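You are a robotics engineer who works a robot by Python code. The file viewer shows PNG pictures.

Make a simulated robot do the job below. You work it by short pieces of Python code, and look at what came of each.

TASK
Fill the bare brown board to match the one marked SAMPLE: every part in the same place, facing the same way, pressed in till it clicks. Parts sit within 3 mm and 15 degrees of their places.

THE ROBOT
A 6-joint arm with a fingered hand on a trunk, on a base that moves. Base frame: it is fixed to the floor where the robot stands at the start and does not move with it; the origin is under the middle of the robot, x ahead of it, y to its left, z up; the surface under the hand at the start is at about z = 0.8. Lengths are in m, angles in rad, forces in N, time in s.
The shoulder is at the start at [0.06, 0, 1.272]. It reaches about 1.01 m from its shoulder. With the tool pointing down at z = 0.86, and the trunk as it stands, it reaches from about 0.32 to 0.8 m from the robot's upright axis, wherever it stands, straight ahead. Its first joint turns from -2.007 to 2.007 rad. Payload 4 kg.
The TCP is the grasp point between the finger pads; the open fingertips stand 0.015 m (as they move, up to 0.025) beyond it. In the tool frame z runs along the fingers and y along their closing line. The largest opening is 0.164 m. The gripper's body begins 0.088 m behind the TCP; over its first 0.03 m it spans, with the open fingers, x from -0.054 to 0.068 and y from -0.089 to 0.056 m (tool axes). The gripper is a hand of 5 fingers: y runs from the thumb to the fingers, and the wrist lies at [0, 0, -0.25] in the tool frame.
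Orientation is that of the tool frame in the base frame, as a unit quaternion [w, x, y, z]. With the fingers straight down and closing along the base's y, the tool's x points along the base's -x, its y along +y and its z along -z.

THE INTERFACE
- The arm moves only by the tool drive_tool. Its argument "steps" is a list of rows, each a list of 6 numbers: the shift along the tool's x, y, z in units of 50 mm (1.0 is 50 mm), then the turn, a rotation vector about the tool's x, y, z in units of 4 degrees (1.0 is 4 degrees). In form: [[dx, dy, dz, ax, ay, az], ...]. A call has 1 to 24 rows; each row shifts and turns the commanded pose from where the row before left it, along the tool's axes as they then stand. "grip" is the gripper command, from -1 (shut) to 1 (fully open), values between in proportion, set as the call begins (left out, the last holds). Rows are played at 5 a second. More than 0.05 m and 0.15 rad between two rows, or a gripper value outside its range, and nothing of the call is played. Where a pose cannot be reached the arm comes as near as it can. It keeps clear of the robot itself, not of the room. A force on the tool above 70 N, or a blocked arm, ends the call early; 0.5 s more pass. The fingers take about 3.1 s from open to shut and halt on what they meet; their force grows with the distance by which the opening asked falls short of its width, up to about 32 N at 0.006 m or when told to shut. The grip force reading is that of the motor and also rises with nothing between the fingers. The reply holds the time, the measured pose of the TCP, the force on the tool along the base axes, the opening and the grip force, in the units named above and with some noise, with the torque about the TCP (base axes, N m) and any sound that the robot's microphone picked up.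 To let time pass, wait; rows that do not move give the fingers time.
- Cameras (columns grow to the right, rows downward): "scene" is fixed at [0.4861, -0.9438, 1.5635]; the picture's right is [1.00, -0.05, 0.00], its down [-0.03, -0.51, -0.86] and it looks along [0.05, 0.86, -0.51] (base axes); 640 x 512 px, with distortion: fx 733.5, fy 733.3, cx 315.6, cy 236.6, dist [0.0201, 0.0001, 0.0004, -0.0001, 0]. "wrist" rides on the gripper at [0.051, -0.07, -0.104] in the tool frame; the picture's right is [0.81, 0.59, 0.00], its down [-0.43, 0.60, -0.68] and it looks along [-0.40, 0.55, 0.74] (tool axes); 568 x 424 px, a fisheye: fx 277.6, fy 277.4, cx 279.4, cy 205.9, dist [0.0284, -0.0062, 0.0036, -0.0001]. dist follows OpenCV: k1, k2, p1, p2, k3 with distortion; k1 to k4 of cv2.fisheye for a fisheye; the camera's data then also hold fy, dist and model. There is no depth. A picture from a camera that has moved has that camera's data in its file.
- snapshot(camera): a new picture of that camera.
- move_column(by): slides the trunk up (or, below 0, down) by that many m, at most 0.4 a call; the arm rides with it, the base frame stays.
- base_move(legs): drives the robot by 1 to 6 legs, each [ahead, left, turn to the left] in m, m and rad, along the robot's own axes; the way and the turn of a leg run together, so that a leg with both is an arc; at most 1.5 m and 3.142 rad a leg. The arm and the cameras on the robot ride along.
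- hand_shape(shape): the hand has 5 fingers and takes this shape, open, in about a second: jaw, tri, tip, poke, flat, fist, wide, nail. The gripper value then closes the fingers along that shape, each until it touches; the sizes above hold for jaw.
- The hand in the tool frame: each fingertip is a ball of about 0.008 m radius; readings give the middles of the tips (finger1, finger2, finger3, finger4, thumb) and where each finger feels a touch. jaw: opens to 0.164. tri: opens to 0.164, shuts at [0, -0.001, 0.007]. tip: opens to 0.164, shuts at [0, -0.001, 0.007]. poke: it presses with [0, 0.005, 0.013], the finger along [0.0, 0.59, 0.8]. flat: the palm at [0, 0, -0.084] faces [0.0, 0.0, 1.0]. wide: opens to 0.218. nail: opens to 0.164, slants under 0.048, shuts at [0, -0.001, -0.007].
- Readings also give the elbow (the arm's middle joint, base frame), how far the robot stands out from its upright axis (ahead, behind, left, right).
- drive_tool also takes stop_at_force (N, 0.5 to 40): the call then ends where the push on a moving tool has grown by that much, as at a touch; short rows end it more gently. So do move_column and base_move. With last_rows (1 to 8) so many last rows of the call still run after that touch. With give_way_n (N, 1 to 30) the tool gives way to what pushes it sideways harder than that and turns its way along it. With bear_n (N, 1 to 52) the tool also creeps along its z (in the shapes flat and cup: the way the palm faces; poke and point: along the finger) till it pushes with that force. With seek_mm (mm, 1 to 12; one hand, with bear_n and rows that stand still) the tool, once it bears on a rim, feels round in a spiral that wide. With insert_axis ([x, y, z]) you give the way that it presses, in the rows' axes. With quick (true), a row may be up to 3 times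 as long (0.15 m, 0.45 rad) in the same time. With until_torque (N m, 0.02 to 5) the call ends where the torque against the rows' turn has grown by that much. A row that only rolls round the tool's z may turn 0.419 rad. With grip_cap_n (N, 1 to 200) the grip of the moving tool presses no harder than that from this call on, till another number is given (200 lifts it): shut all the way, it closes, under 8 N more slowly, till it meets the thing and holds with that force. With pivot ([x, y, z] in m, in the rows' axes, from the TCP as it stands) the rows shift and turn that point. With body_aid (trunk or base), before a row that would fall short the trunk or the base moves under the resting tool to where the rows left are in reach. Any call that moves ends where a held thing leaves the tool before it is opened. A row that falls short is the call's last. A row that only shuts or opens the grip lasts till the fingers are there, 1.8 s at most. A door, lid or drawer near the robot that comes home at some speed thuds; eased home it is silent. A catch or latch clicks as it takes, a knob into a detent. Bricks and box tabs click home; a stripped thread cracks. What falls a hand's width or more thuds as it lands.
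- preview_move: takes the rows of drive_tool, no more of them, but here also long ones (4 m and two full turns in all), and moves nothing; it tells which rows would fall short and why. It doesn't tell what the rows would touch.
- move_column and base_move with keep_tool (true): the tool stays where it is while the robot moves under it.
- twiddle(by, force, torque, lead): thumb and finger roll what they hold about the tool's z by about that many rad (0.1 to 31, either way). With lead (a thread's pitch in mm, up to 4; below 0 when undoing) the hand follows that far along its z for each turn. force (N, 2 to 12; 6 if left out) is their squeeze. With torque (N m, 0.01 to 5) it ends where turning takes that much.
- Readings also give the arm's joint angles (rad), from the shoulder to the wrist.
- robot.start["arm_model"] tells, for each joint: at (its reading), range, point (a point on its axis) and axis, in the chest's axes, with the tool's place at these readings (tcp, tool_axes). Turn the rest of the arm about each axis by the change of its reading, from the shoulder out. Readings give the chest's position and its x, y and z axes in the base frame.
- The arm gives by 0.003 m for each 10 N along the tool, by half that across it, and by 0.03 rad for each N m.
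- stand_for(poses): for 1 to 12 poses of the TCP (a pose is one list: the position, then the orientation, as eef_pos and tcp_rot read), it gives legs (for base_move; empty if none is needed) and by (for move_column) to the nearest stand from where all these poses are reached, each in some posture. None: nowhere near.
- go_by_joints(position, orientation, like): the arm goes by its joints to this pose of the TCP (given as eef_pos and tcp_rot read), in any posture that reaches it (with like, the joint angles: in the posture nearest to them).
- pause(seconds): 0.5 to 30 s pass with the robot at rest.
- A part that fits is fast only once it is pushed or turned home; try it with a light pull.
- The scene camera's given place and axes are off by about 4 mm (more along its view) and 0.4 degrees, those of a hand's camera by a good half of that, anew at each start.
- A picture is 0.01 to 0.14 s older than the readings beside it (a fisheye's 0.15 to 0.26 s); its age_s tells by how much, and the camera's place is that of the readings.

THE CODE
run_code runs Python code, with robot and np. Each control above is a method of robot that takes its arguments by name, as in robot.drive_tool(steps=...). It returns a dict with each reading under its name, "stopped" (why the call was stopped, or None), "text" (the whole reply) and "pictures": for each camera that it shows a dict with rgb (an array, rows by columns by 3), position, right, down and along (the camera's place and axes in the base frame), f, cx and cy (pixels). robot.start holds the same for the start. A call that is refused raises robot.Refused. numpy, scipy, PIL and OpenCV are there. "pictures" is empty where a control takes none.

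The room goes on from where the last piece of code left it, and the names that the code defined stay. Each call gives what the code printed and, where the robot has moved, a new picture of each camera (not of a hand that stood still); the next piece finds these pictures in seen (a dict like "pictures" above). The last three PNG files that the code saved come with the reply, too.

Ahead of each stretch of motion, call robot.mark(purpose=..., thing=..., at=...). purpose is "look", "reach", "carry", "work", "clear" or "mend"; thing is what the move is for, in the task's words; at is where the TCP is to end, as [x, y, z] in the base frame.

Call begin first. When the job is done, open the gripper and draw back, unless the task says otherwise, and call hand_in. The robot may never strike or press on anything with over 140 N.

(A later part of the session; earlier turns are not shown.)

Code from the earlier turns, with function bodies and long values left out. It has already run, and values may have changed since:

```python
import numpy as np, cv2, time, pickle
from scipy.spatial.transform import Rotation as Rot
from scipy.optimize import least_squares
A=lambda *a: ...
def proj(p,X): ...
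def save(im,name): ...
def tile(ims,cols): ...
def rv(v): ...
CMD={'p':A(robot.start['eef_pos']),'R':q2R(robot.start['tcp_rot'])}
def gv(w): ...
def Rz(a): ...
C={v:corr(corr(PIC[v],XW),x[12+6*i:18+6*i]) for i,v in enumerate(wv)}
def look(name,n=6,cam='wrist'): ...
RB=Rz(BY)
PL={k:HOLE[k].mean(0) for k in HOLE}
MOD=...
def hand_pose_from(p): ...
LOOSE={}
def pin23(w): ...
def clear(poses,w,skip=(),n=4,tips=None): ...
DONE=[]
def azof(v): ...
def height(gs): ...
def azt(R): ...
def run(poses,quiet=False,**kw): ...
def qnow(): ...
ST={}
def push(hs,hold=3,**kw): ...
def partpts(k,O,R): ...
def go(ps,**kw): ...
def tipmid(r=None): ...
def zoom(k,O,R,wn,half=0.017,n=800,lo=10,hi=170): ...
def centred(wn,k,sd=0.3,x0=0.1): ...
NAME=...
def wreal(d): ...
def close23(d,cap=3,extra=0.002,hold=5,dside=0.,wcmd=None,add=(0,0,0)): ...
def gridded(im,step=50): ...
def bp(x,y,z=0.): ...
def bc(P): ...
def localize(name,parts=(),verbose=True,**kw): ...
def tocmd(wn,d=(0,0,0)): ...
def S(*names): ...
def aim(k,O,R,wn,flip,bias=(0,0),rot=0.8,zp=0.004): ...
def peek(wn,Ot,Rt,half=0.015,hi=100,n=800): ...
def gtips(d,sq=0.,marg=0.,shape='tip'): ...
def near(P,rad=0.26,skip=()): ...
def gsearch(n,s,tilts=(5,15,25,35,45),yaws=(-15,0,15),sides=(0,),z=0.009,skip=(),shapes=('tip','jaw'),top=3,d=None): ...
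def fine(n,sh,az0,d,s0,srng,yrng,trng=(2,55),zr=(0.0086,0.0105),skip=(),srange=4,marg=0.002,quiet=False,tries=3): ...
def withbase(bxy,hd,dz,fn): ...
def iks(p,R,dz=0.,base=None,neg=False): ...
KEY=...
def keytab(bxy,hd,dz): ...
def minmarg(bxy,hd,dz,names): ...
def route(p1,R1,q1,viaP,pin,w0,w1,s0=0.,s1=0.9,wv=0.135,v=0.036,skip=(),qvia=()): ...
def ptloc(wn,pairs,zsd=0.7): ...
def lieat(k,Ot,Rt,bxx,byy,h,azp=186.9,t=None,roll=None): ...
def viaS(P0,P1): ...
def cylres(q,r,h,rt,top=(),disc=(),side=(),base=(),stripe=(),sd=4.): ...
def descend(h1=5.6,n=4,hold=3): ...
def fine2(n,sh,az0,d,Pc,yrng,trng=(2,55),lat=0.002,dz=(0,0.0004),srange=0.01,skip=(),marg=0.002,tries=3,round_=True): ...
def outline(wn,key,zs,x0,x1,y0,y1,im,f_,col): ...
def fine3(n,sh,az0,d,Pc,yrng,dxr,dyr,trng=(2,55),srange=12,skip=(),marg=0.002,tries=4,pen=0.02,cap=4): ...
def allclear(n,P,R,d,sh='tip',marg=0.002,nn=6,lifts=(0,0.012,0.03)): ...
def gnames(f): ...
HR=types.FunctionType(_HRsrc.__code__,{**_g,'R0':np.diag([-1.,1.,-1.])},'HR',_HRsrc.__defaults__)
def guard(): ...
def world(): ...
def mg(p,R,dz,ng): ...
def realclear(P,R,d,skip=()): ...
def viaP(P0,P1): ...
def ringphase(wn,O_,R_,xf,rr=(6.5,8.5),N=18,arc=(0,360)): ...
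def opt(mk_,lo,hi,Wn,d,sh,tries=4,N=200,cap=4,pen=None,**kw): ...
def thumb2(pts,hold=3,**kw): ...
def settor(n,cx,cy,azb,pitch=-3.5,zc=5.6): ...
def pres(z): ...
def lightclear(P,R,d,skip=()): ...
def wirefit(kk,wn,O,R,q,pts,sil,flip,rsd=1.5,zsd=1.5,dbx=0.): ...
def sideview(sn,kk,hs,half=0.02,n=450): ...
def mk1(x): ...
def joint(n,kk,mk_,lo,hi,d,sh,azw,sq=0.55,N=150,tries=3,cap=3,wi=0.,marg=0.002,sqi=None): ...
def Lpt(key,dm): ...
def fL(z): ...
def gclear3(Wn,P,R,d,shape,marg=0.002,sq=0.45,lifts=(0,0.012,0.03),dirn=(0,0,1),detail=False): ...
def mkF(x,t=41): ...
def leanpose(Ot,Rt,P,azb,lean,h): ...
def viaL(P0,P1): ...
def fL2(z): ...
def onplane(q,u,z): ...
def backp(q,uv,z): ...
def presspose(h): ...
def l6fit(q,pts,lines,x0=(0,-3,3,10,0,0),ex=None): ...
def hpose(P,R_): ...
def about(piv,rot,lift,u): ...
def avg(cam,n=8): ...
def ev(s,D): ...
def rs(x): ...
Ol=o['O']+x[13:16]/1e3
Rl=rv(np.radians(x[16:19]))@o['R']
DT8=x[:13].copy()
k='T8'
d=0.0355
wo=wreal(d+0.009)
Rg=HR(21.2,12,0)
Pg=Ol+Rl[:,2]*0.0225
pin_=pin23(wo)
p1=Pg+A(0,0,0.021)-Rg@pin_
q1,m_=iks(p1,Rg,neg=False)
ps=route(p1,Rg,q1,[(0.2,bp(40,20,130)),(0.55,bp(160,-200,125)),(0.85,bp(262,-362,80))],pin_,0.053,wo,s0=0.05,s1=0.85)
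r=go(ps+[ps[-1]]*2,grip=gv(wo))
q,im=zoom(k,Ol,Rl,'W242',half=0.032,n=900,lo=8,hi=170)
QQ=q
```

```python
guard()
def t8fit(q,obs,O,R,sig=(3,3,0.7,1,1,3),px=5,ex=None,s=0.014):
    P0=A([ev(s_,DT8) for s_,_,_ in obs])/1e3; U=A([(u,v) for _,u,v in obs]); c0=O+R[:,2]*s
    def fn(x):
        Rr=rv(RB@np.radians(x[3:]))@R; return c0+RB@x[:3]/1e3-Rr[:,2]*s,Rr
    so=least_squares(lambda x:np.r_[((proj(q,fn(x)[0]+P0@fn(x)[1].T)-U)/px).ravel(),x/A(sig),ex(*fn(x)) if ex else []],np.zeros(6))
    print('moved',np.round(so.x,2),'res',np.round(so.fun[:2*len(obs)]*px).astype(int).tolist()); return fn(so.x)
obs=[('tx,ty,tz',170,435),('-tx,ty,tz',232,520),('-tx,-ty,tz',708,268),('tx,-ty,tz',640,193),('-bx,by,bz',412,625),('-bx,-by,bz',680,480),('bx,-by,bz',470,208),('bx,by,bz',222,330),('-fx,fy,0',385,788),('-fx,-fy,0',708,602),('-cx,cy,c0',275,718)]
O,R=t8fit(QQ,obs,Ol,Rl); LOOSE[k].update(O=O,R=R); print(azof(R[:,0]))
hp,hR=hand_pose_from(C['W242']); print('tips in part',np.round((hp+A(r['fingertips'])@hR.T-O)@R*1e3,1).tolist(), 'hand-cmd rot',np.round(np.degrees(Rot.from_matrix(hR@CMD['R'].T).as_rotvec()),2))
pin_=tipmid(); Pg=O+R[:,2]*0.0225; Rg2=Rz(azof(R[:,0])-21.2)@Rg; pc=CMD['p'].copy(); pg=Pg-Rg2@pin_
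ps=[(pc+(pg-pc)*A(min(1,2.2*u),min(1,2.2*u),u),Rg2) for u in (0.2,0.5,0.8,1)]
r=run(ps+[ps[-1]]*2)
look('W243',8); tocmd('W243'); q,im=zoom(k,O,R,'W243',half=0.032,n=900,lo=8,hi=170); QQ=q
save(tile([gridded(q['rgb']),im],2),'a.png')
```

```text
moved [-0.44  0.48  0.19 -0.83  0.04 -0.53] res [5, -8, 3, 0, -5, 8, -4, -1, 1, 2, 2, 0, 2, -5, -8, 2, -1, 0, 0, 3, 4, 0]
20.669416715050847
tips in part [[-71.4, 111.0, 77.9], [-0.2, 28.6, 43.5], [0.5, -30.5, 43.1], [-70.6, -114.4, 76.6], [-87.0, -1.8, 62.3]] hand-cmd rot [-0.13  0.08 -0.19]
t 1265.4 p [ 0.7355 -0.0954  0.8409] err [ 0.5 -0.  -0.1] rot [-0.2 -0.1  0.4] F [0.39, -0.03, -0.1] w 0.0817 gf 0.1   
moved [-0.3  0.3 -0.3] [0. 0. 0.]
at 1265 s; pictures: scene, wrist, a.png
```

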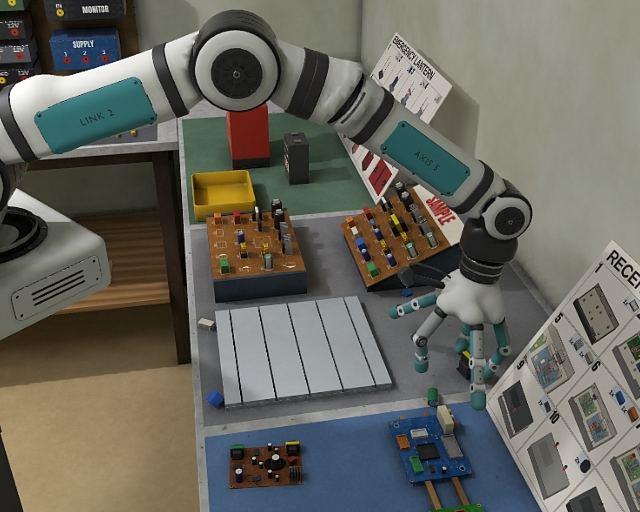

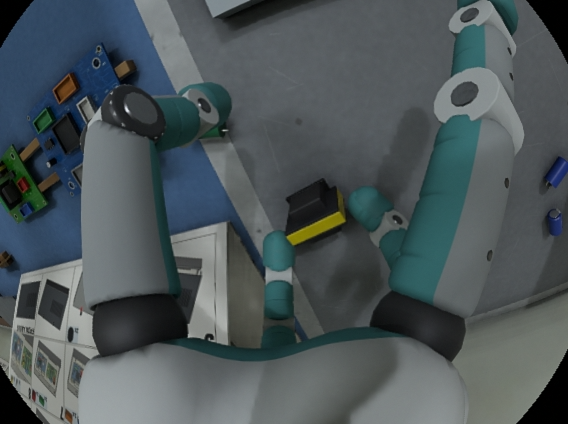

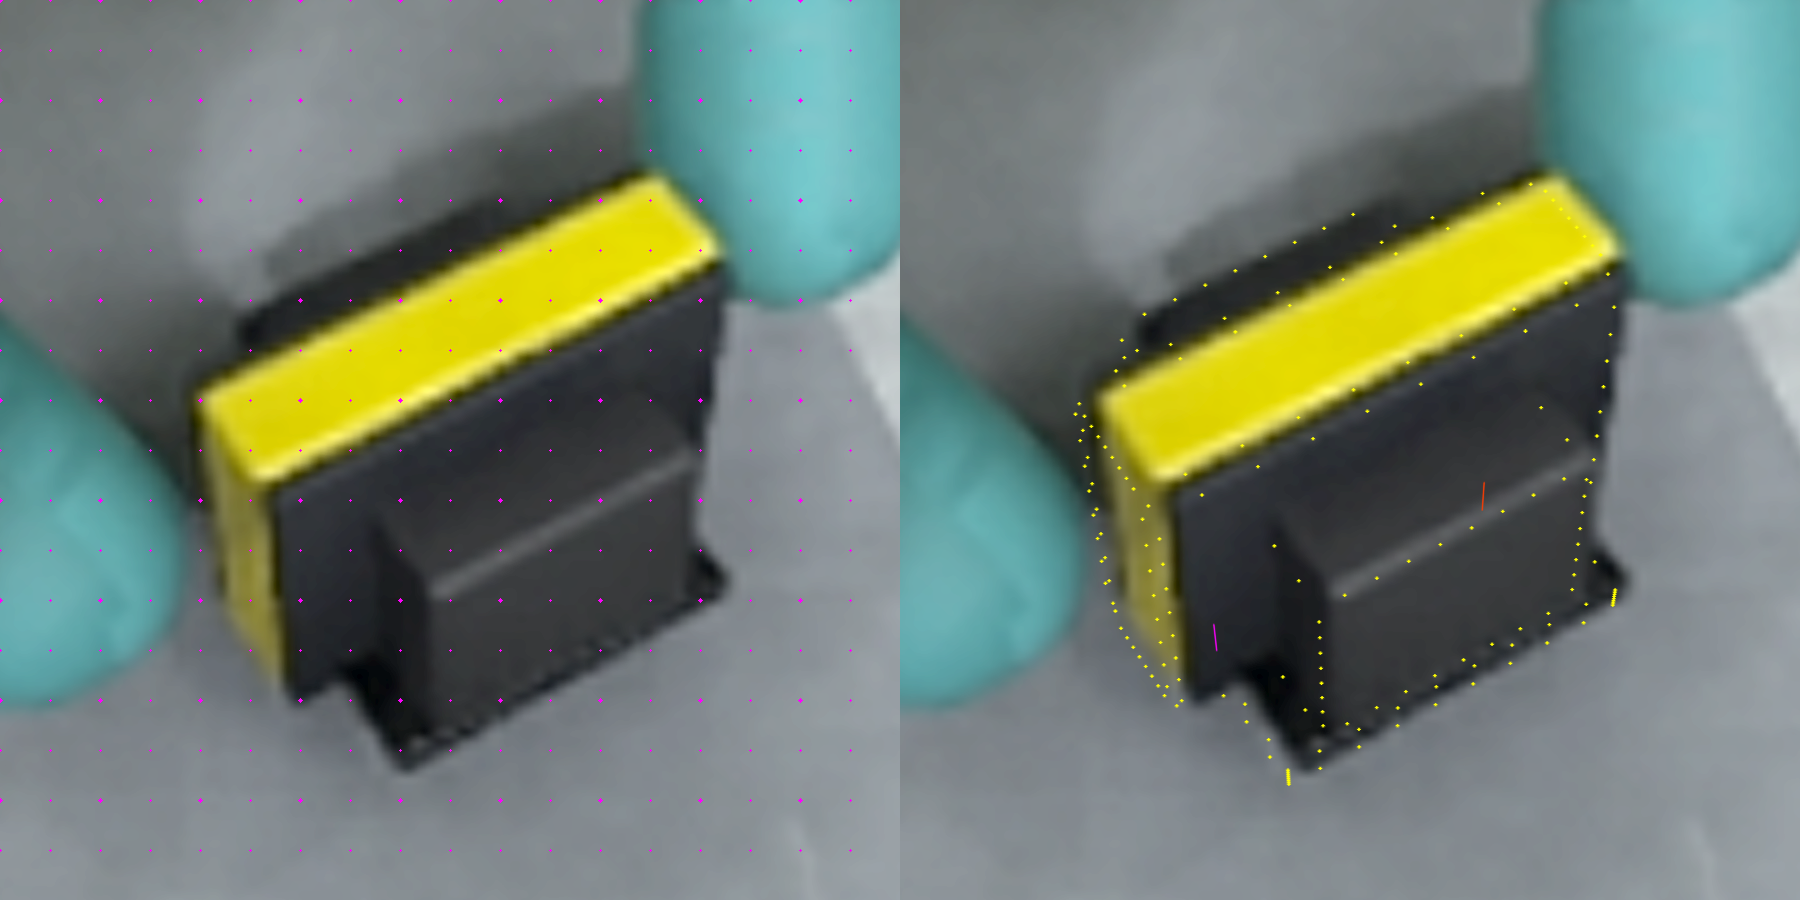

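```python
guard()
obs=[('tx,ty,tz',196,402),('-tx,ty,tz',257,487),('-tx,-ty,tz',725,250),('tx,-ty,tz',660,173),('-bx,by,bz',432,595),('-bx,-by,bz',697,455),('bx,by,bz',240,320),('-fx,fy,0',405,775),('-fx,-fy,0',728,590),('-cx,cy,c0',297,703)]
O2,R2=t8fit(QQ,obs,O,R); print(azof(R2[:,0]))
hp,hR=hand_pose_from(C['W243']); print('tips in part',np.round((hp+A(r['fingertips'])@hR.T-O2)@R2*1e3,1).tolist(), 'hand-cmd rot',np.round(np.degrees(Rot.from_matrix(hR@CMD['R'].T).as_rotvec()),2))
print(np.round(A(r['fingertips'])*1e3,1).tolist(),np.round(pin23(0.0817)*1e3,1)); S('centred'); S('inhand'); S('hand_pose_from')
```

```text
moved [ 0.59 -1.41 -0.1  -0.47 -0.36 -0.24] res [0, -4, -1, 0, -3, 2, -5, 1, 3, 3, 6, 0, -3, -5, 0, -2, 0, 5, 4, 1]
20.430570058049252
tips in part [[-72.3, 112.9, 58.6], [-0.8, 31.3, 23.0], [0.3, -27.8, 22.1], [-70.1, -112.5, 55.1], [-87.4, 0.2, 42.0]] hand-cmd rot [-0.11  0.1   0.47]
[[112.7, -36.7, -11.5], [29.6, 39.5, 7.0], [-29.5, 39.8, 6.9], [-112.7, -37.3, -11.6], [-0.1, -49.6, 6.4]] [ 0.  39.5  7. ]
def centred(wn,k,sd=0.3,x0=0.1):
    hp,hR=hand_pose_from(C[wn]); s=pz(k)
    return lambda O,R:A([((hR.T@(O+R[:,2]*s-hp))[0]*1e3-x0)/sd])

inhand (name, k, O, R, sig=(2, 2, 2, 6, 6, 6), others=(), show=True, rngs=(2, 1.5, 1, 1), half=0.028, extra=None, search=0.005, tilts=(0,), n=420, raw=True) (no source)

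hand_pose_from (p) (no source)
at 1265 s; pictures: none, as the robot has not moved
```

```python
guard()
O,R=O2,R2; LOOSE[k].update(O=O,R=R); w1=wreal(d+0.0058); Rc=CMD['R']; pc=CMD['p'].copy()
dd=R@A(0.00025,-0.00175,0)+Rc[:,1]*(tipmid()[1]-pin23(w1)[1])
r=run([(pc+dd*u,Rc) for u in (0.6,1,1,1)],grip=gv(w1))
look('W244',8); tocmd('W244'); q,im=zoom(k,O,R,'W244',half=0.032,n=900,lo=8,hi=170); QQ=q
save(tile([gridded(q['rgb']),im],2),'a.png')
```

```text
t 1266.6 p [ 0.7374 -0.097   0.841 ] err [-0.4 -0.8  0.4] rot [-0.2 -0.1  0.4] F [0.0, 0.19, 0.26] w 0.0777 gf 0.1   
moved [ 0.5 -0.8 -0.1] [0. 0. 0.]
at 1267 s; pictures: scene, wrist, a.png
```

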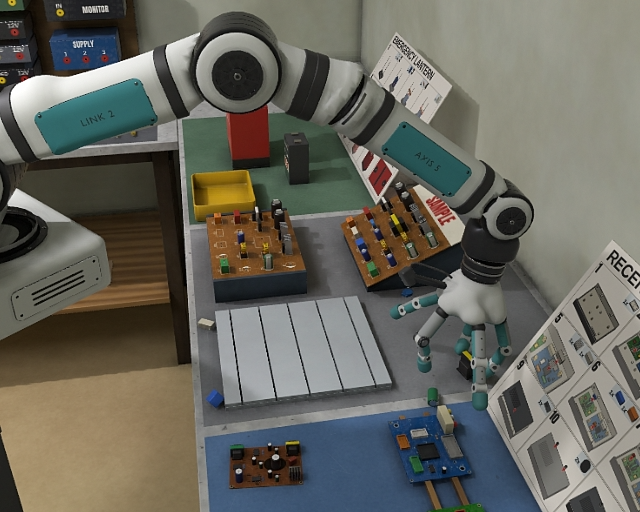

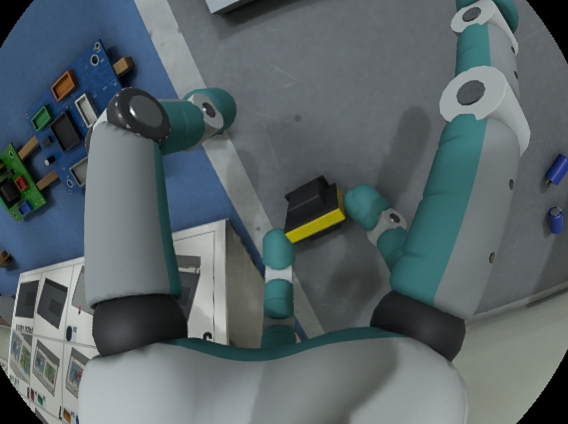

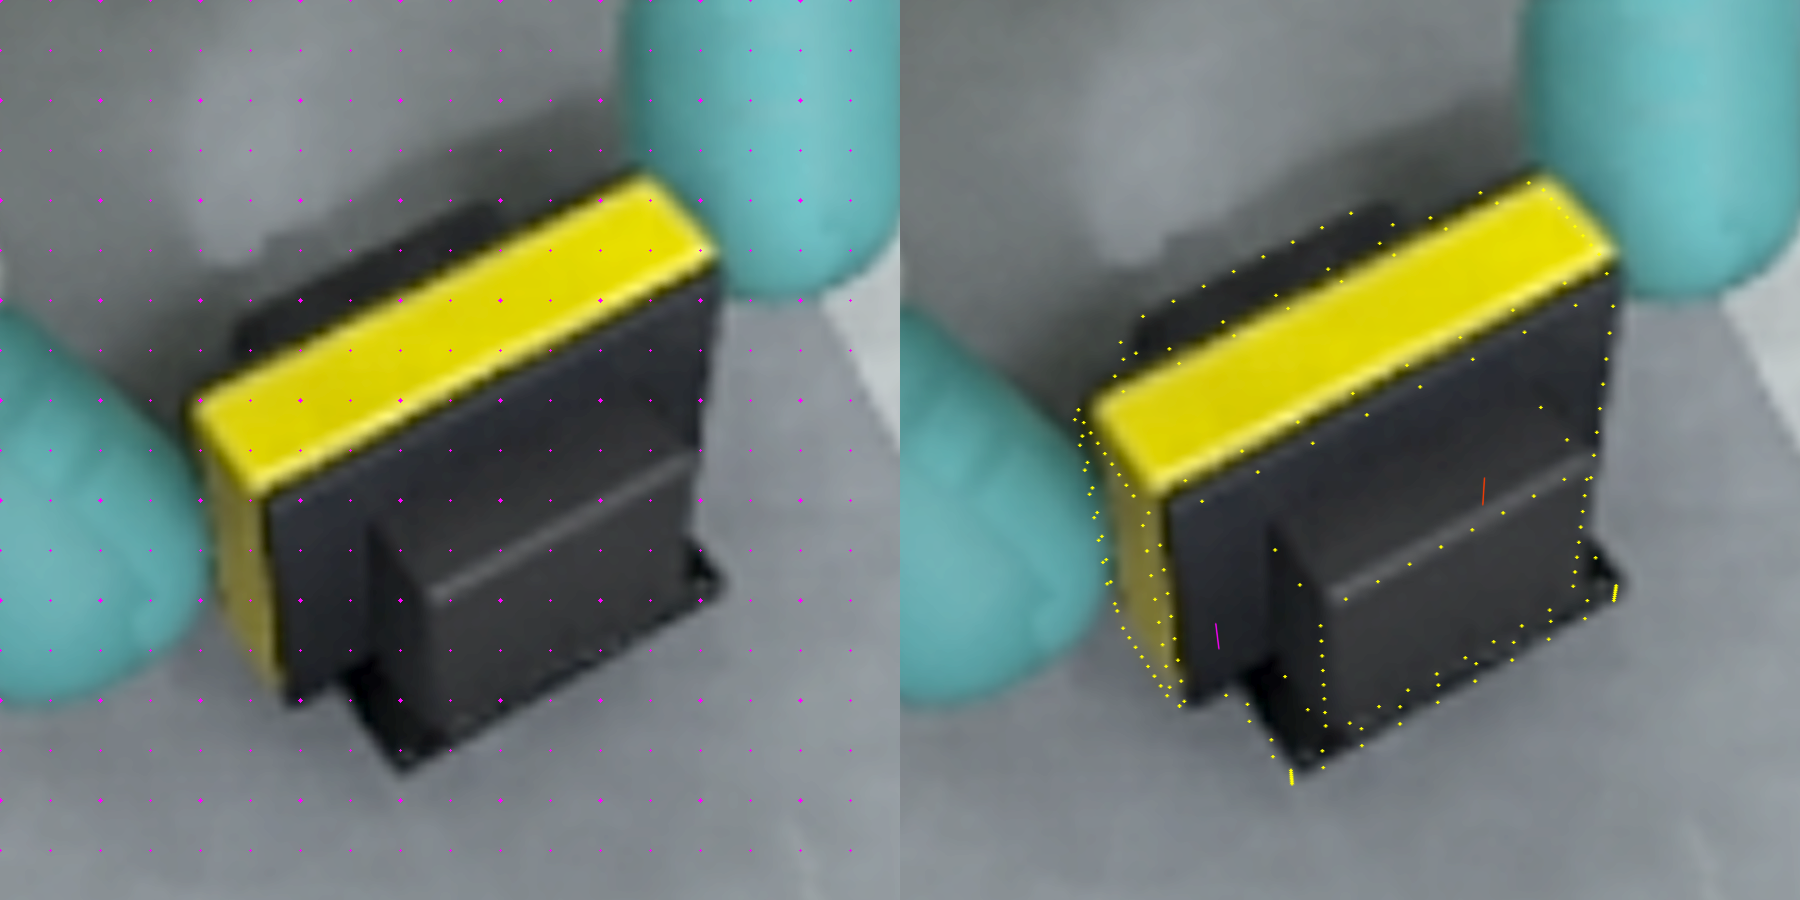

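```python
guard()
obs=[('tx,ty,tz',191,408),('-tx,ty,tz',253,494),('-tx,-ty,tz',721,252),('tx,-ty,tz',655,173),('-bx,by,bz',430,601),('-bx,-by,bz',695,458),('bx,by,bz',235,324),('-fx,fy,0',402,777),('-fx,-fy,0',725,592),('-cx,cy,c0',292,708)]
O2,R2=t8fit(QQ,obs,O,R); hp,hR=hand_pose_from(C['W244']); tp=(hp+A(r['fingertips'])@hR.T-O2)@R2*1e3; print(np.round(tp[[1,2]],1))
m_=tp[[1,2]].mean(0); O,R=O2,R2
Rc=CMD['R']; pc=CMD['p'].copy(); dd=R@A(-m_[0],-m_[1],0)/1e3
r=run([(pc+dd,Rc)],quiet=True)
r=close23(0.0361,cap=3.5,extra=0.003)
look('W245',8); tocmd('W245'); q,im=zoom(k,O,R,'W245',half=0.032,n=900,lo=8,hi=170); QQ=q
save(tile([gridded(q['rgb']),im],2),'a.png')
```

```text
moved [ 0.32 -1.03  0.09 -0.03 -0.08 -0.31] res [0, -4, -1, 0, -3, 2, -5, 2, 2, 3, 5, 0, -4, -5, 1, -1, -1, 3, 6, -1]
[[ -1.4  27.5  23.2]
 [  1.3 -26.9  23.5]]
t 1268.5 p [ 0.7439 -0.096   0.8391] err [-0.7 -2.   0. ] rot [-0.2 -0.1  0.4] F [-0.2, 0.9, -0.5] w 0.0611 gf 3.3   {2: [18.2, 30.4, 5.8], 3: [-18.0, 30.6, 6.4]}
  tips [[24.2, 29.9, 6.1], [-24.1, 30.2, 5.7], [0.6, -35.6, 5.3]]
moved [-0.5  0.1 -0.2] [0. 0. 0.]
at 1271 s; pictures: scene, wrist, a.png
```

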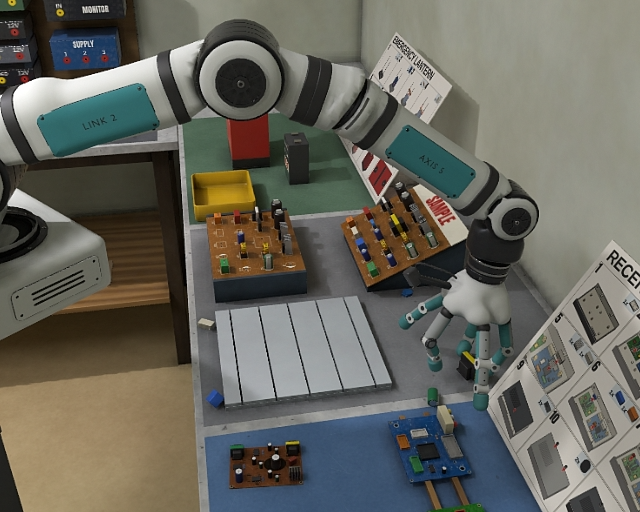

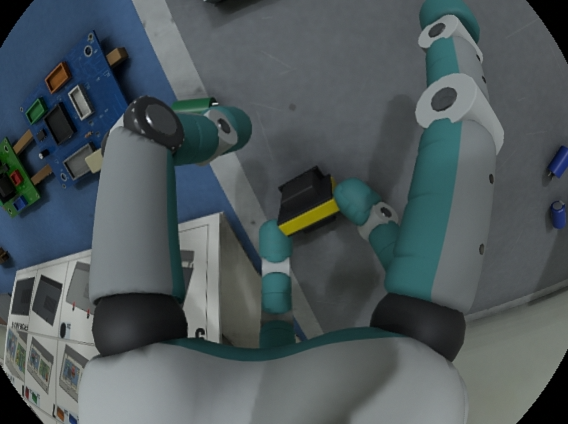

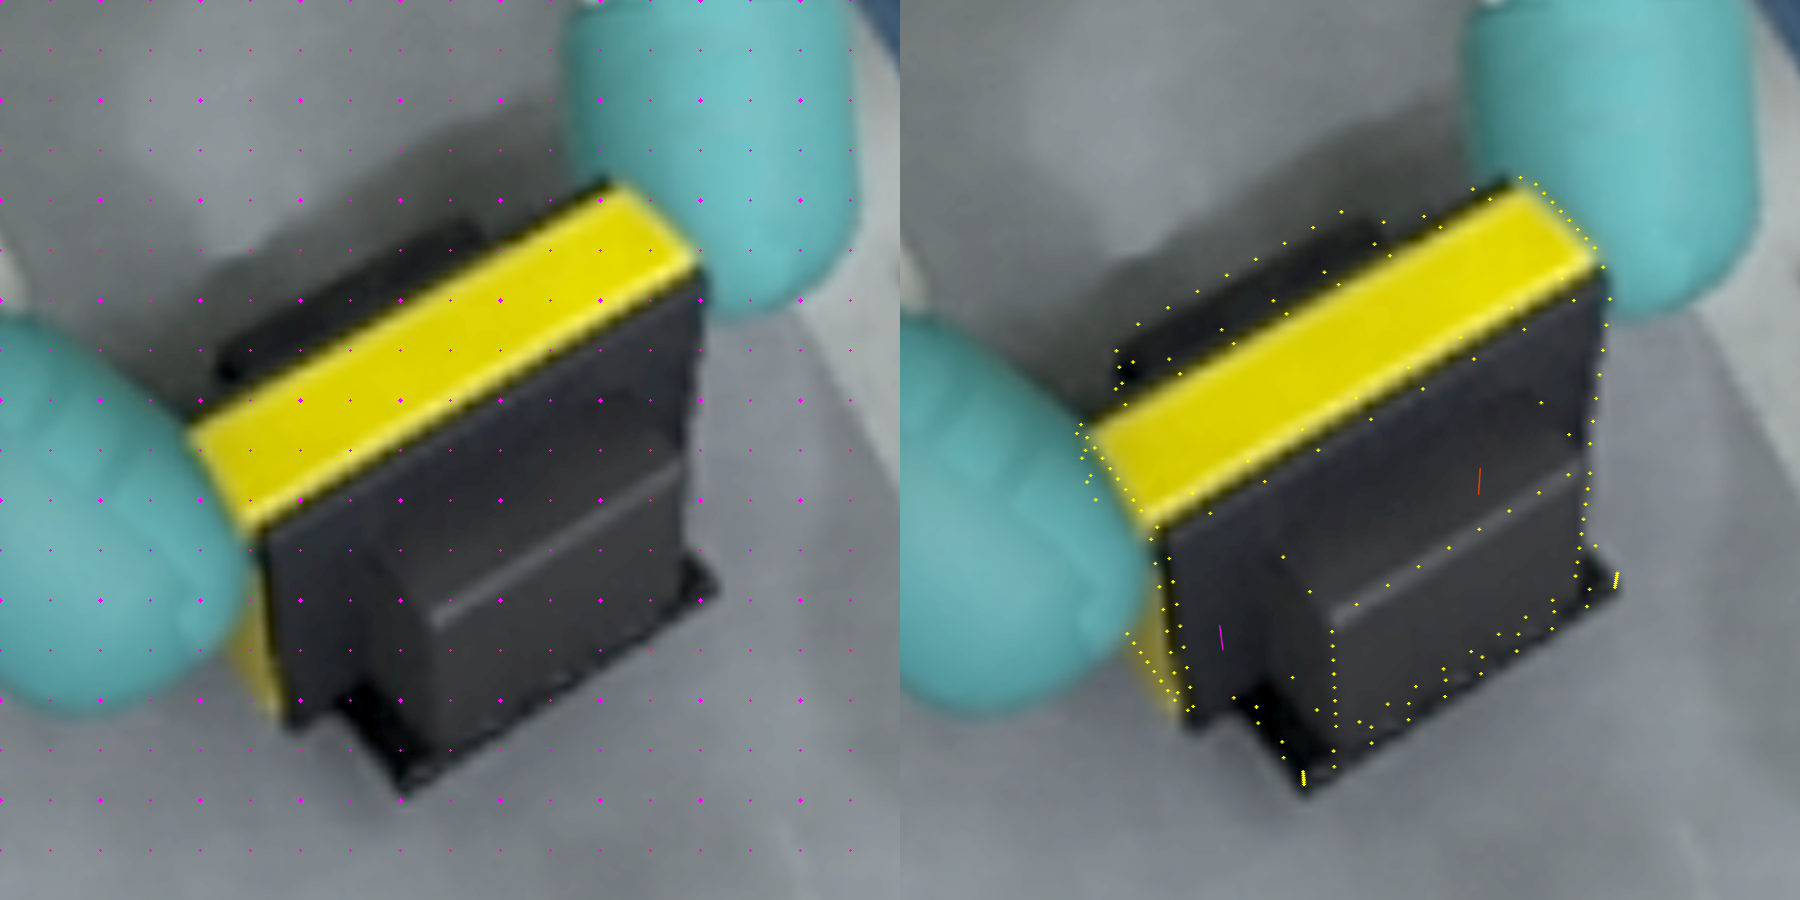

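```python
guard()
obs=[('tx,ty,tz',187,435),('-tx,ty,tz',250,528),('-tx,-ty,tz',703,260),('tx,-ty,tz',625,182),('-bx,by,bz',433,620),('-bx,-by,bz',685,465),('bx,by,bz',220,352),('bx,-by,bz',468,218),('-fx,fy,0',403,800),('-fx,-fy,0',720,597),('-cx,cy,c0',292,733)]
O2,R2=t8fit(QQ,obs,O,R,sig=(3,3,0.7,3,3,3),ex=centred('W245',k,0.3)); hp,hR=hand_pose_from(C['W245']); tp=(hp+A(r['fingertips'])@hR.T-O2)@R2*1e3; print(np.round(tp[[1,2]],1))
Ot,Rt=hR.T@(O2-hp),hR.T@R2; print(np.round(Ot*1e3,1),np.round(Rt,3))
R1=RB@Rt.T; p1=PL[k]+A(0,0,0.0115)-R1@Ot; print(azt(R1)); q1,m_=iks(p1,R1,neg=False); print(np.round(q1,2),m_)
print(np.round(bc(CMD['p']+CMD['R']@Ot),1))
ps=route(p1,R1,q1,[(0.08,bp(273,-379,30)),(0.3,bp(215,-305,95)),(0.62,bp(70,-125,120)),(0.86,bp(3,-6,92))],Ot,0.066,0.066,s0=0.1,s1=0.8,skip=('T8',))
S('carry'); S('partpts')
```

```text
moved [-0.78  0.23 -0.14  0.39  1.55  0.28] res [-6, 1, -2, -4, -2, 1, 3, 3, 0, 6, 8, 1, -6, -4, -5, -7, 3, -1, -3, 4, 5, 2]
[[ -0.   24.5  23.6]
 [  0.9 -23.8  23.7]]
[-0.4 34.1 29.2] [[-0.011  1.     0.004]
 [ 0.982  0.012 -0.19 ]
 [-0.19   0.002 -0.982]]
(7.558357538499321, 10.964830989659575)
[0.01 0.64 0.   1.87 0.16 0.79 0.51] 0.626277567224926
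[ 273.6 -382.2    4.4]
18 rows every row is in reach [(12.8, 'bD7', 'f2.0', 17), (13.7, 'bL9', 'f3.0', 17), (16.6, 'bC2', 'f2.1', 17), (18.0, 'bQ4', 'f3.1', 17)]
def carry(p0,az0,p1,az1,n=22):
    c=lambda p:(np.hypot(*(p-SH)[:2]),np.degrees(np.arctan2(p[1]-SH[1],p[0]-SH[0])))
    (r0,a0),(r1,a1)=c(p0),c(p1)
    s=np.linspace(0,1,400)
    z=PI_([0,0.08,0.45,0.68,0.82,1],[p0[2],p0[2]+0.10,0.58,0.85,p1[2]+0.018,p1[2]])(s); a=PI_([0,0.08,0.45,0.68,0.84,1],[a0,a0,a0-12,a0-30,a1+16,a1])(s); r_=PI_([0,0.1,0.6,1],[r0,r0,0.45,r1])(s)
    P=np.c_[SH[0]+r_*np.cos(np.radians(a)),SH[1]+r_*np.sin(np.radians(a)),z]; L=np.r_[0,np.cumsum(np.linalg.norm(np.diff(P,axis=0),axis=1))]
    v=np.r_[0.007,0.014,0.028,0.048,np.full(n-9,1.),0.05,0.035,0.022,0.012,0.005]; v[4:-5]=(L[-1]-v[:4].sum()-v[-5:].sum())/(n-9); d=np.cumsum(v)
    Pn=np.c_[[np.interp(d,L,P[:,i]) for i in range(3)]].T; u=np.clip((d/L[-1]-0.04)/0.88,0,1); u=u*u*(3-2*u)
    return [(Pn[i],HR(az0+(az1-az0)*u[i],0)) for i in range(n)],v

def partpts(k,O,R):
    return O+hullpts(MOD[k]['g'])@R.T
at 1273 s; pictures: scene, wrist
```

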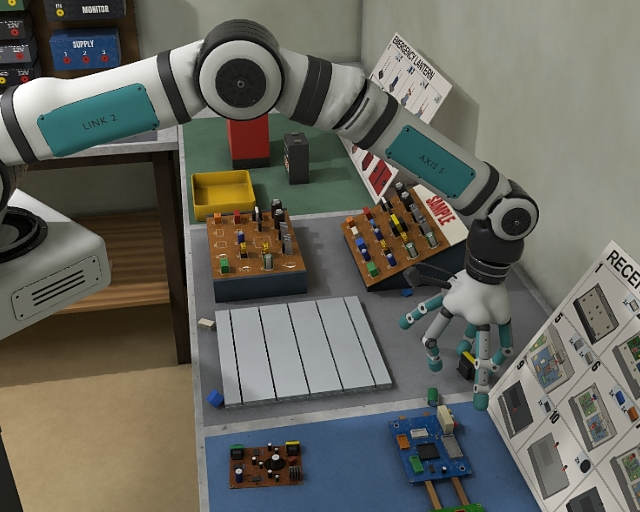

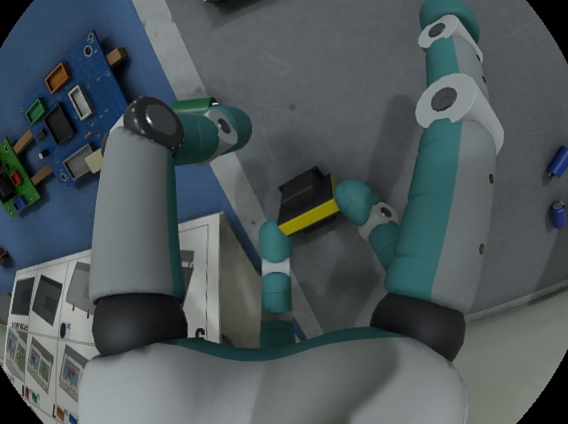

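```python
guard()
def partclear(ps,k,Ot,Rt,skip=()):
    W=world(); out={}; pp=[(CMD['p'],CMD['R'])]+list(ps)
    for i in range(1,len(pp)):
        for u in (0.33,0.66,1):
            p_=pp[i-1][0]+(pp[i][0]-pp[i-1][0])*u; R_=pp[i-1][1]@rv(Rot.from_matrix(pp[i-1][1].T@pp[i][1]).as_rotvec()*u); O_,Rr=p_+R_@Ot,R_@Rt
            P_=np.r_[partpts(k,O_,Rr),[O_+Rr@A(0,s_*MOD[k]['pitch']/2e3,-0.004) for s_ in (-1,1)]]
            for kk,f in W.items():
                if kk in skip or kk=='table': continue
                m=float(f(P_).min()*1e3)
                if kk not in out or m<out[kk][0]: out[kk]=(round(m,1),kk,i-1)
    return sorted(out.values())[:5]
pcx=partclear(ps,k,Ot,Rt,skip=('T8',)); print(pcx)
if pcx[0][0]>5:
    robot.mark(purpose='carry',thing=NAME[k],at=list(p1))
    r=go(ps+[ps[-1]]*2,grip_cap_n=4.8)
    look('W246',10); look('S118',8,'scene'); hp,hR=hand_pose_from(C['W246']); localize('W246',[(k,hp+hR@Ot,hR@Rt)]); hp,hR=hand_pose_from(C['W246']); O,R=hp+hR@Ot,hR@Rt
    print('hand-cmd',np.round((hp-CMD['p'])*1e3,1),'off',np.round(RB.T@(O-PL[k])*1e3,1))
    q,im=zoom(k,O,R,'W246',half=0.034,n=900,lo=8,hi=170); QQ=q
    save(tile([gridded(q['rgb']),im],2),'a.png')
```

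```text
[(7.5, 'board', 17), (18.0, 'bQ3', 17), (20.2, 'bD7', 17), (21.4, 'bC13', 17), (21.4, 'bL9', 17)]
t 1278.5 p [0.4238 0.2576 0.8917] err [-1.2 -0.8  0.5] rot [-0.1 -0.1  0.2] F [0.14, 0.03, -0.68] w 0.0595 gf 4.8   {2: [17.7, 29.1, 6.4], 3: [-17.8, 30.1, 5.7]}
  q [0.016, 0.634, 0.0, 1.88, 0.162, 0.785, 0.511]
localize n 6 ['F17', 'K18', 'V12'] shift mm [-0.13 -0.24  0.56] rot mrad [-0.   2.7 -0.4] px med 0.04 max 0.52 
hand-cmd [-0.2  0.6  0.4] off [-0.1  0.6 11.9]
at 1284 s; pictures: scene, wrist, a.png
```

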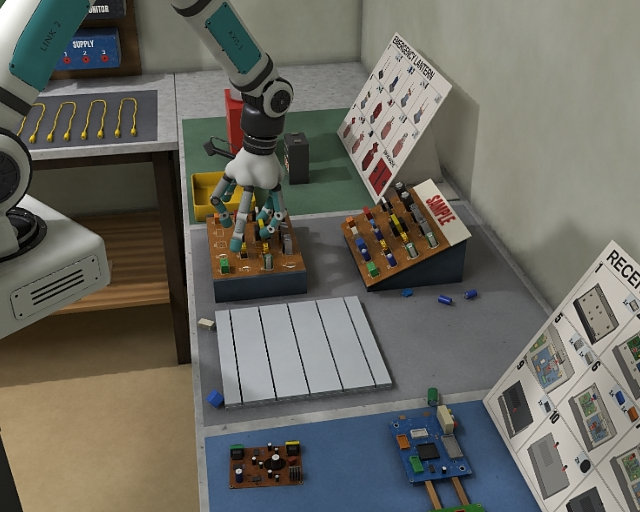

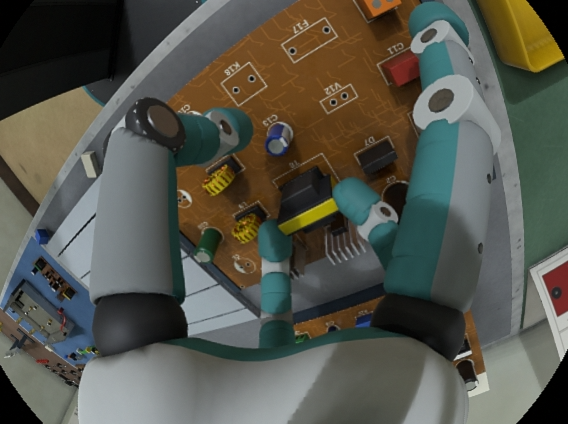

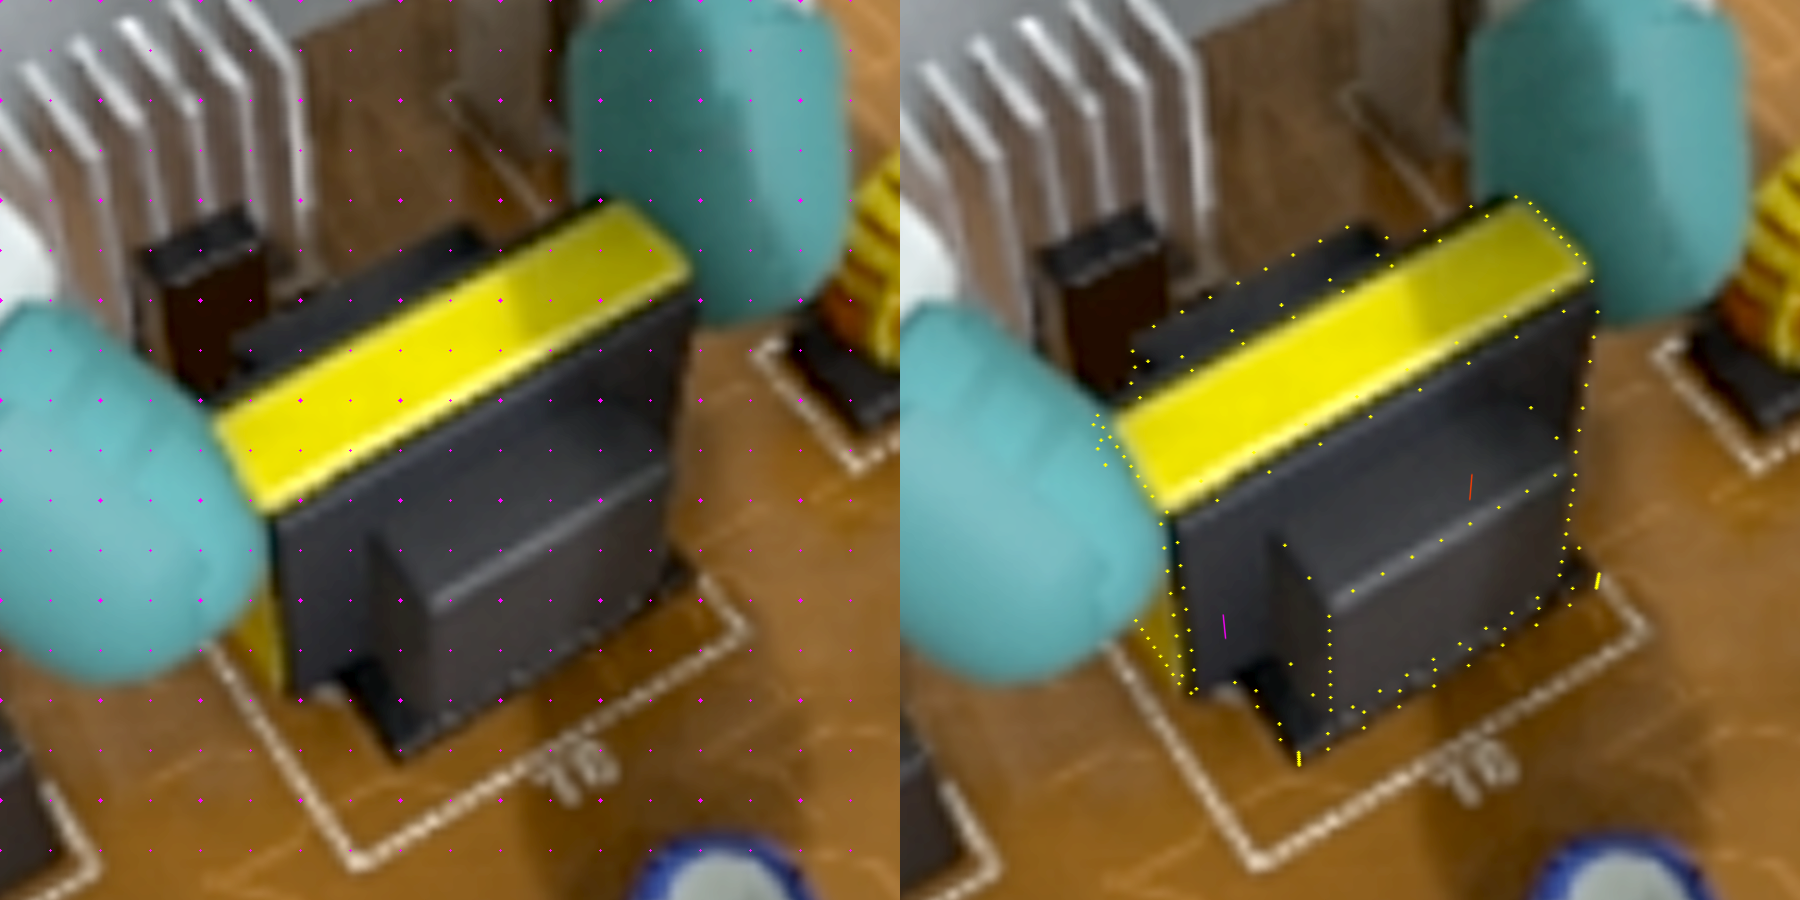

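```python
guard()
obs=[('tx,ty,tz',211,424),('-tx,ty,tz',265,516),('-tx,-ty,tz',695,272),('tx,-ty,tz',620,198),('-bx,by,bz',432,603),('-bx,-by,bz',670,465),('bx,by,bz',236,350),('bx,-by,bz',466,222),('-fx,fy,0',399,767),('-fx,-fy,0',698,584),('-cx,cy,c0',293,700)]
O2,R2=t8fit(QQ,obs,O,R,sig=(2,2,0.5,2,2,2),ex=centred('W246',k,0.3))
print('off',np.round(RB.T@(O2-PL[k])*1e3,1),'pins',np.round(RB.T@(O2-R2[:,2]*0.004-PL[k])*1e3,1),'rot',np.round(np.degrees(Rot.from_matrix(RB.T@R2).as_rotvec()),1))
sk=(backp(QQ,[(357,866),(748,630),(213,652),(700,575)],PL[k][2])-PL[k])@RB*1e3; print(np.round(sk,2).tolist())
bias=(np.mean(sk[:2,0])+15.45,np.mean(sk[:,1])); print('bias',np.round(bias,2))
Ot,Rt=hR.T@(O2-hp),hR.T@R2
print(aim(k,O2,R2,'W246',0,bias=tuple(0.7*np.clip(bias,-0.5,0.5)),rot=0.9))
r=descend(6.0)
O,R,im=peek('W247',Ot,Rt,half=0.034,hi=170,n=900); q,_=zoom(k,O,R,'W247',half=0.034,n=900,lo=8,hi=170); QQ=q
save(tile([gridded(q['rgb']),im],2),'a.png')
```

```text
moved [-0.06  0.04 -0.24  0.17 -1.1   0.89] res [-10, 3, -2, -4, -4, 1, 3, 1, 2, 7, 9, 0, -6, -8, 0, -5, 2, 1, -5, 4, 6, 5]
off [ 0.1  0.7 11.7] pins [0.2 0.7 7.7] rot [ 0.1 -1.2  1.1]
[[-15.21, 19.27, 0.0], [-15.19, -19.77, 0.0], [7.77, 19.34, 0.0], [-8.64, -19.58, 0.0]]
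bias [ 0.25 -0.19]
11.687189583960201
t 1286.1 p [0.4243 0.2571 0.8856] err [-1.4 -1.1 -0.4] rot [-0.1  0.1 -0.1] F [-0.17, 0.26, -0.48] w 0.0595 gf 4.2   {2: [18.4, 28.2, 6.5], 3: [-17.2, 30.1, 5.7]}
localize n 7 ['C5', 'F17', 'K18', 'V12'] shift mm [-0.15 -0.01 -0.53] rot mrad [0.7 3.3 0.9] px med 0.07 max 0.61 
hand-cmd [-0.7  0.3 -0. ] off [-0.4 -0.3  5.6] pins [-0.4 -0.2  1.6]
at 1288 s; pictures: scene, wrist, a.png
```

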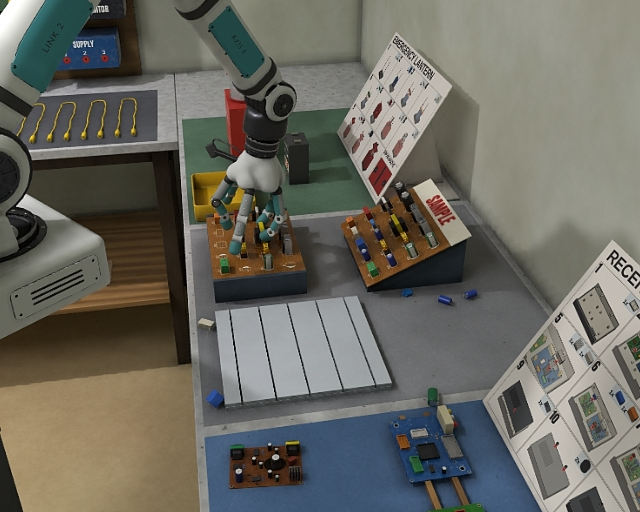

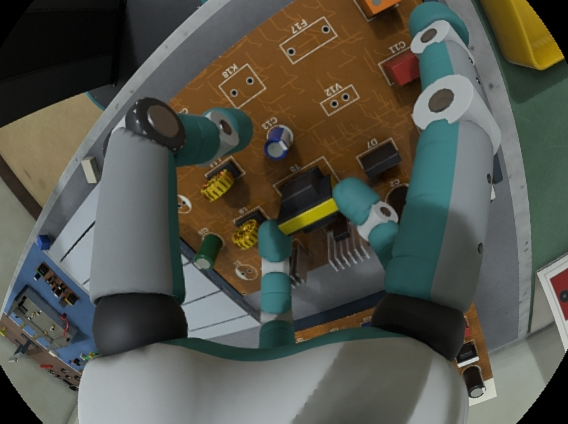

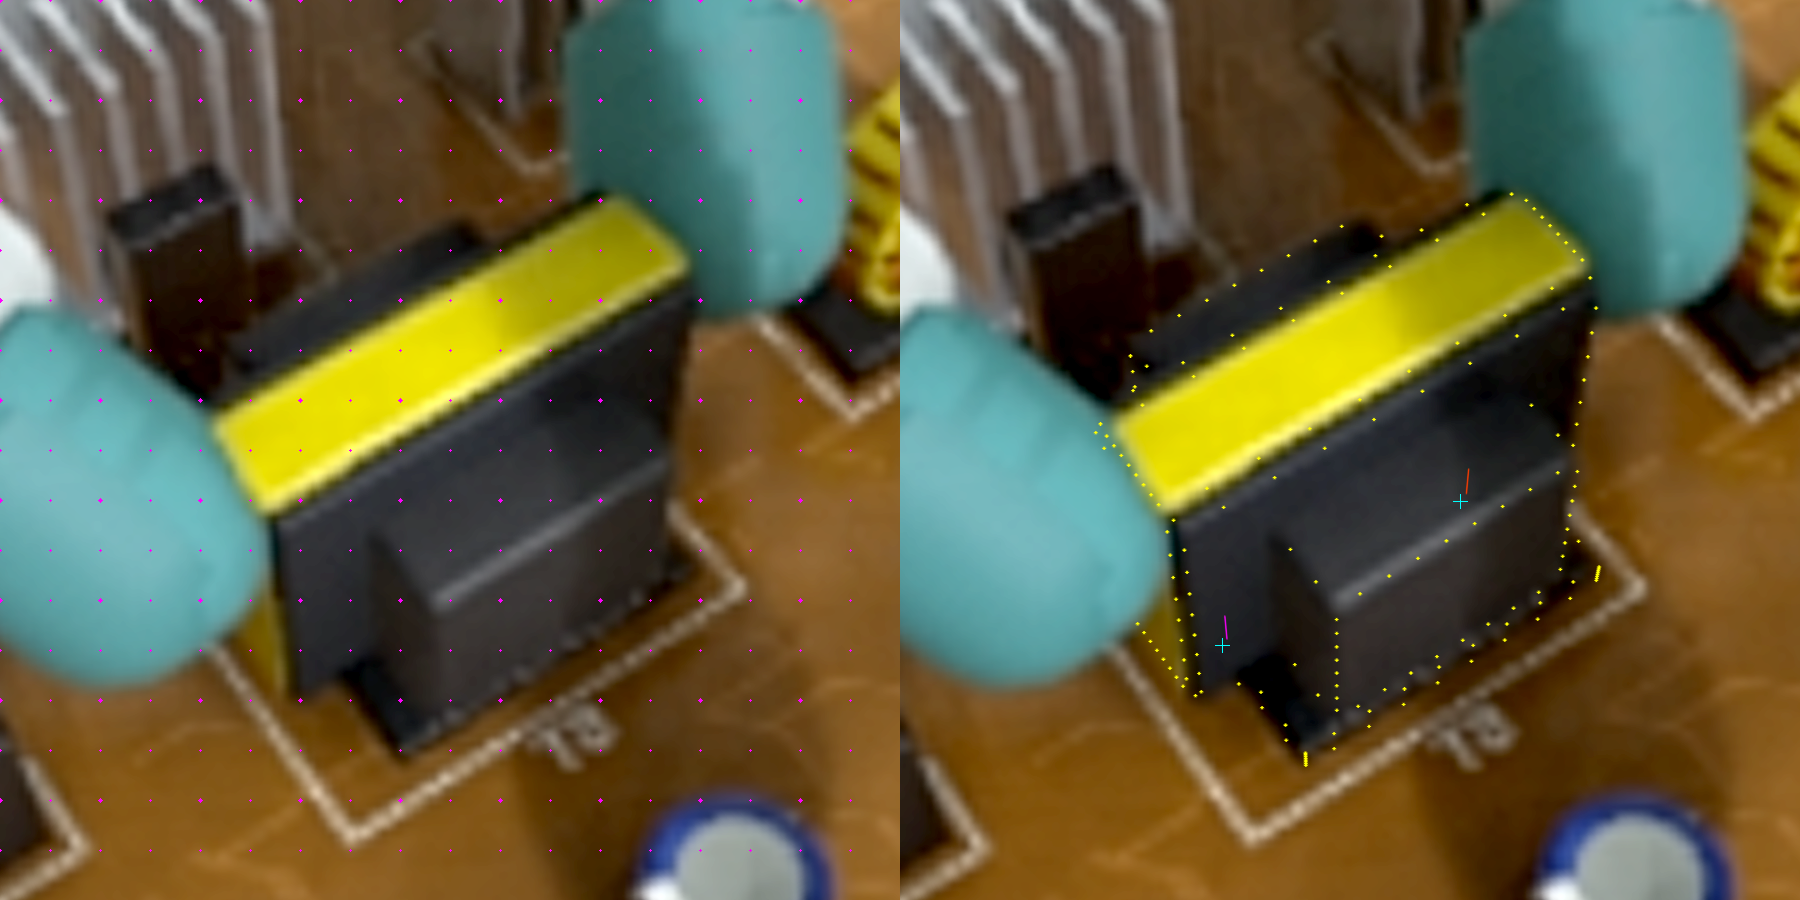

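```python
guard()
sk=(backp(QQ,[(353,838),(745,588),(215,652),(675,512)],PL[k][2])-PL[k])@RB*1e3; print(np.round(sk,2).tolist())
bias=A(np.mean(sk[:2,0])+15.45,np.mean(sk[:,1])); e_=(RB.T@(O-R[:,2]*0.004-PL[k])*1e3)[:2]-0.7*bias; print(np.round(bias,2),np.round(e_,2))
p0,R_=ST['zero']; ST['zero']=(p0-RB@A(e_[0],e_[1],0)/1e3+A(0,0,0.0004),R_)
robot.mark(purpose='carry',thing=NAME[k],at=list(ST['zero'][0]))
r=push([5.4,4.8,4.2,3.2,2.1]); print(r['mean force'],r.get('heard'))
```

```text
[[-15.28, 19.16, 0.0], [-15.47, -19.55, 0.0], [4.53, 19.47, 0.0], [-6.41, -19.31, 0.0]]
[ 0.08 -0.06] [-0.42 -0.2 ]
t 1290.0 p [0.4248 0.2574 0.8833] err [-1.3 -1.   0.8] rot [-0.1  0.1 -0.1] F [0.01, -0.51, -0.66] w 0.0595 gf 4.6   {2: [17.2, 28.6, 5.8], 3: [-17.3, 30.4, 6.3]}
[0.01, -0.51, -0.66] None
at 1290 s; pictures: scene, wrist
```

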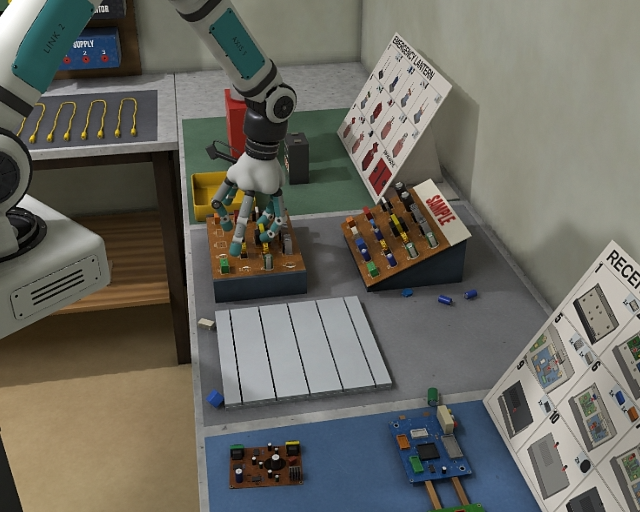

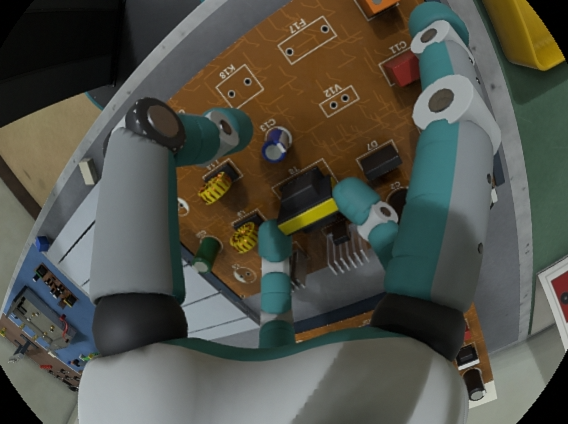

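```python
guard()
robot.mark(purpose='work',thing=NAME[k],at=list(ST['zero'][0]))
r=push([1.0,0.0,-1.0,-2.0],grip_cap_n=5.5); print(r['mean force'],r.get('heard'),r.get('touch'))
```

```text
t 1292.0 p [0.4244 0.2575 0.8798] err [-1.7 -0.9  1.4] rot [-0.  -0.2  0.1] F [1.61, 0.33, 1.44] w 0.0607 gf 5.2  HEARD snap {2: [18.5, 27.7, 5.9], 3: [-18.2, 29.2, 6.2]}
[1.61, 0.33, 1.44] snap [None, [0.0185, 0.0277, 0.0059], [-0.0182, 0.0292, 0.0062], None, None]
at 1292 s; pictures: scene, wrist
```

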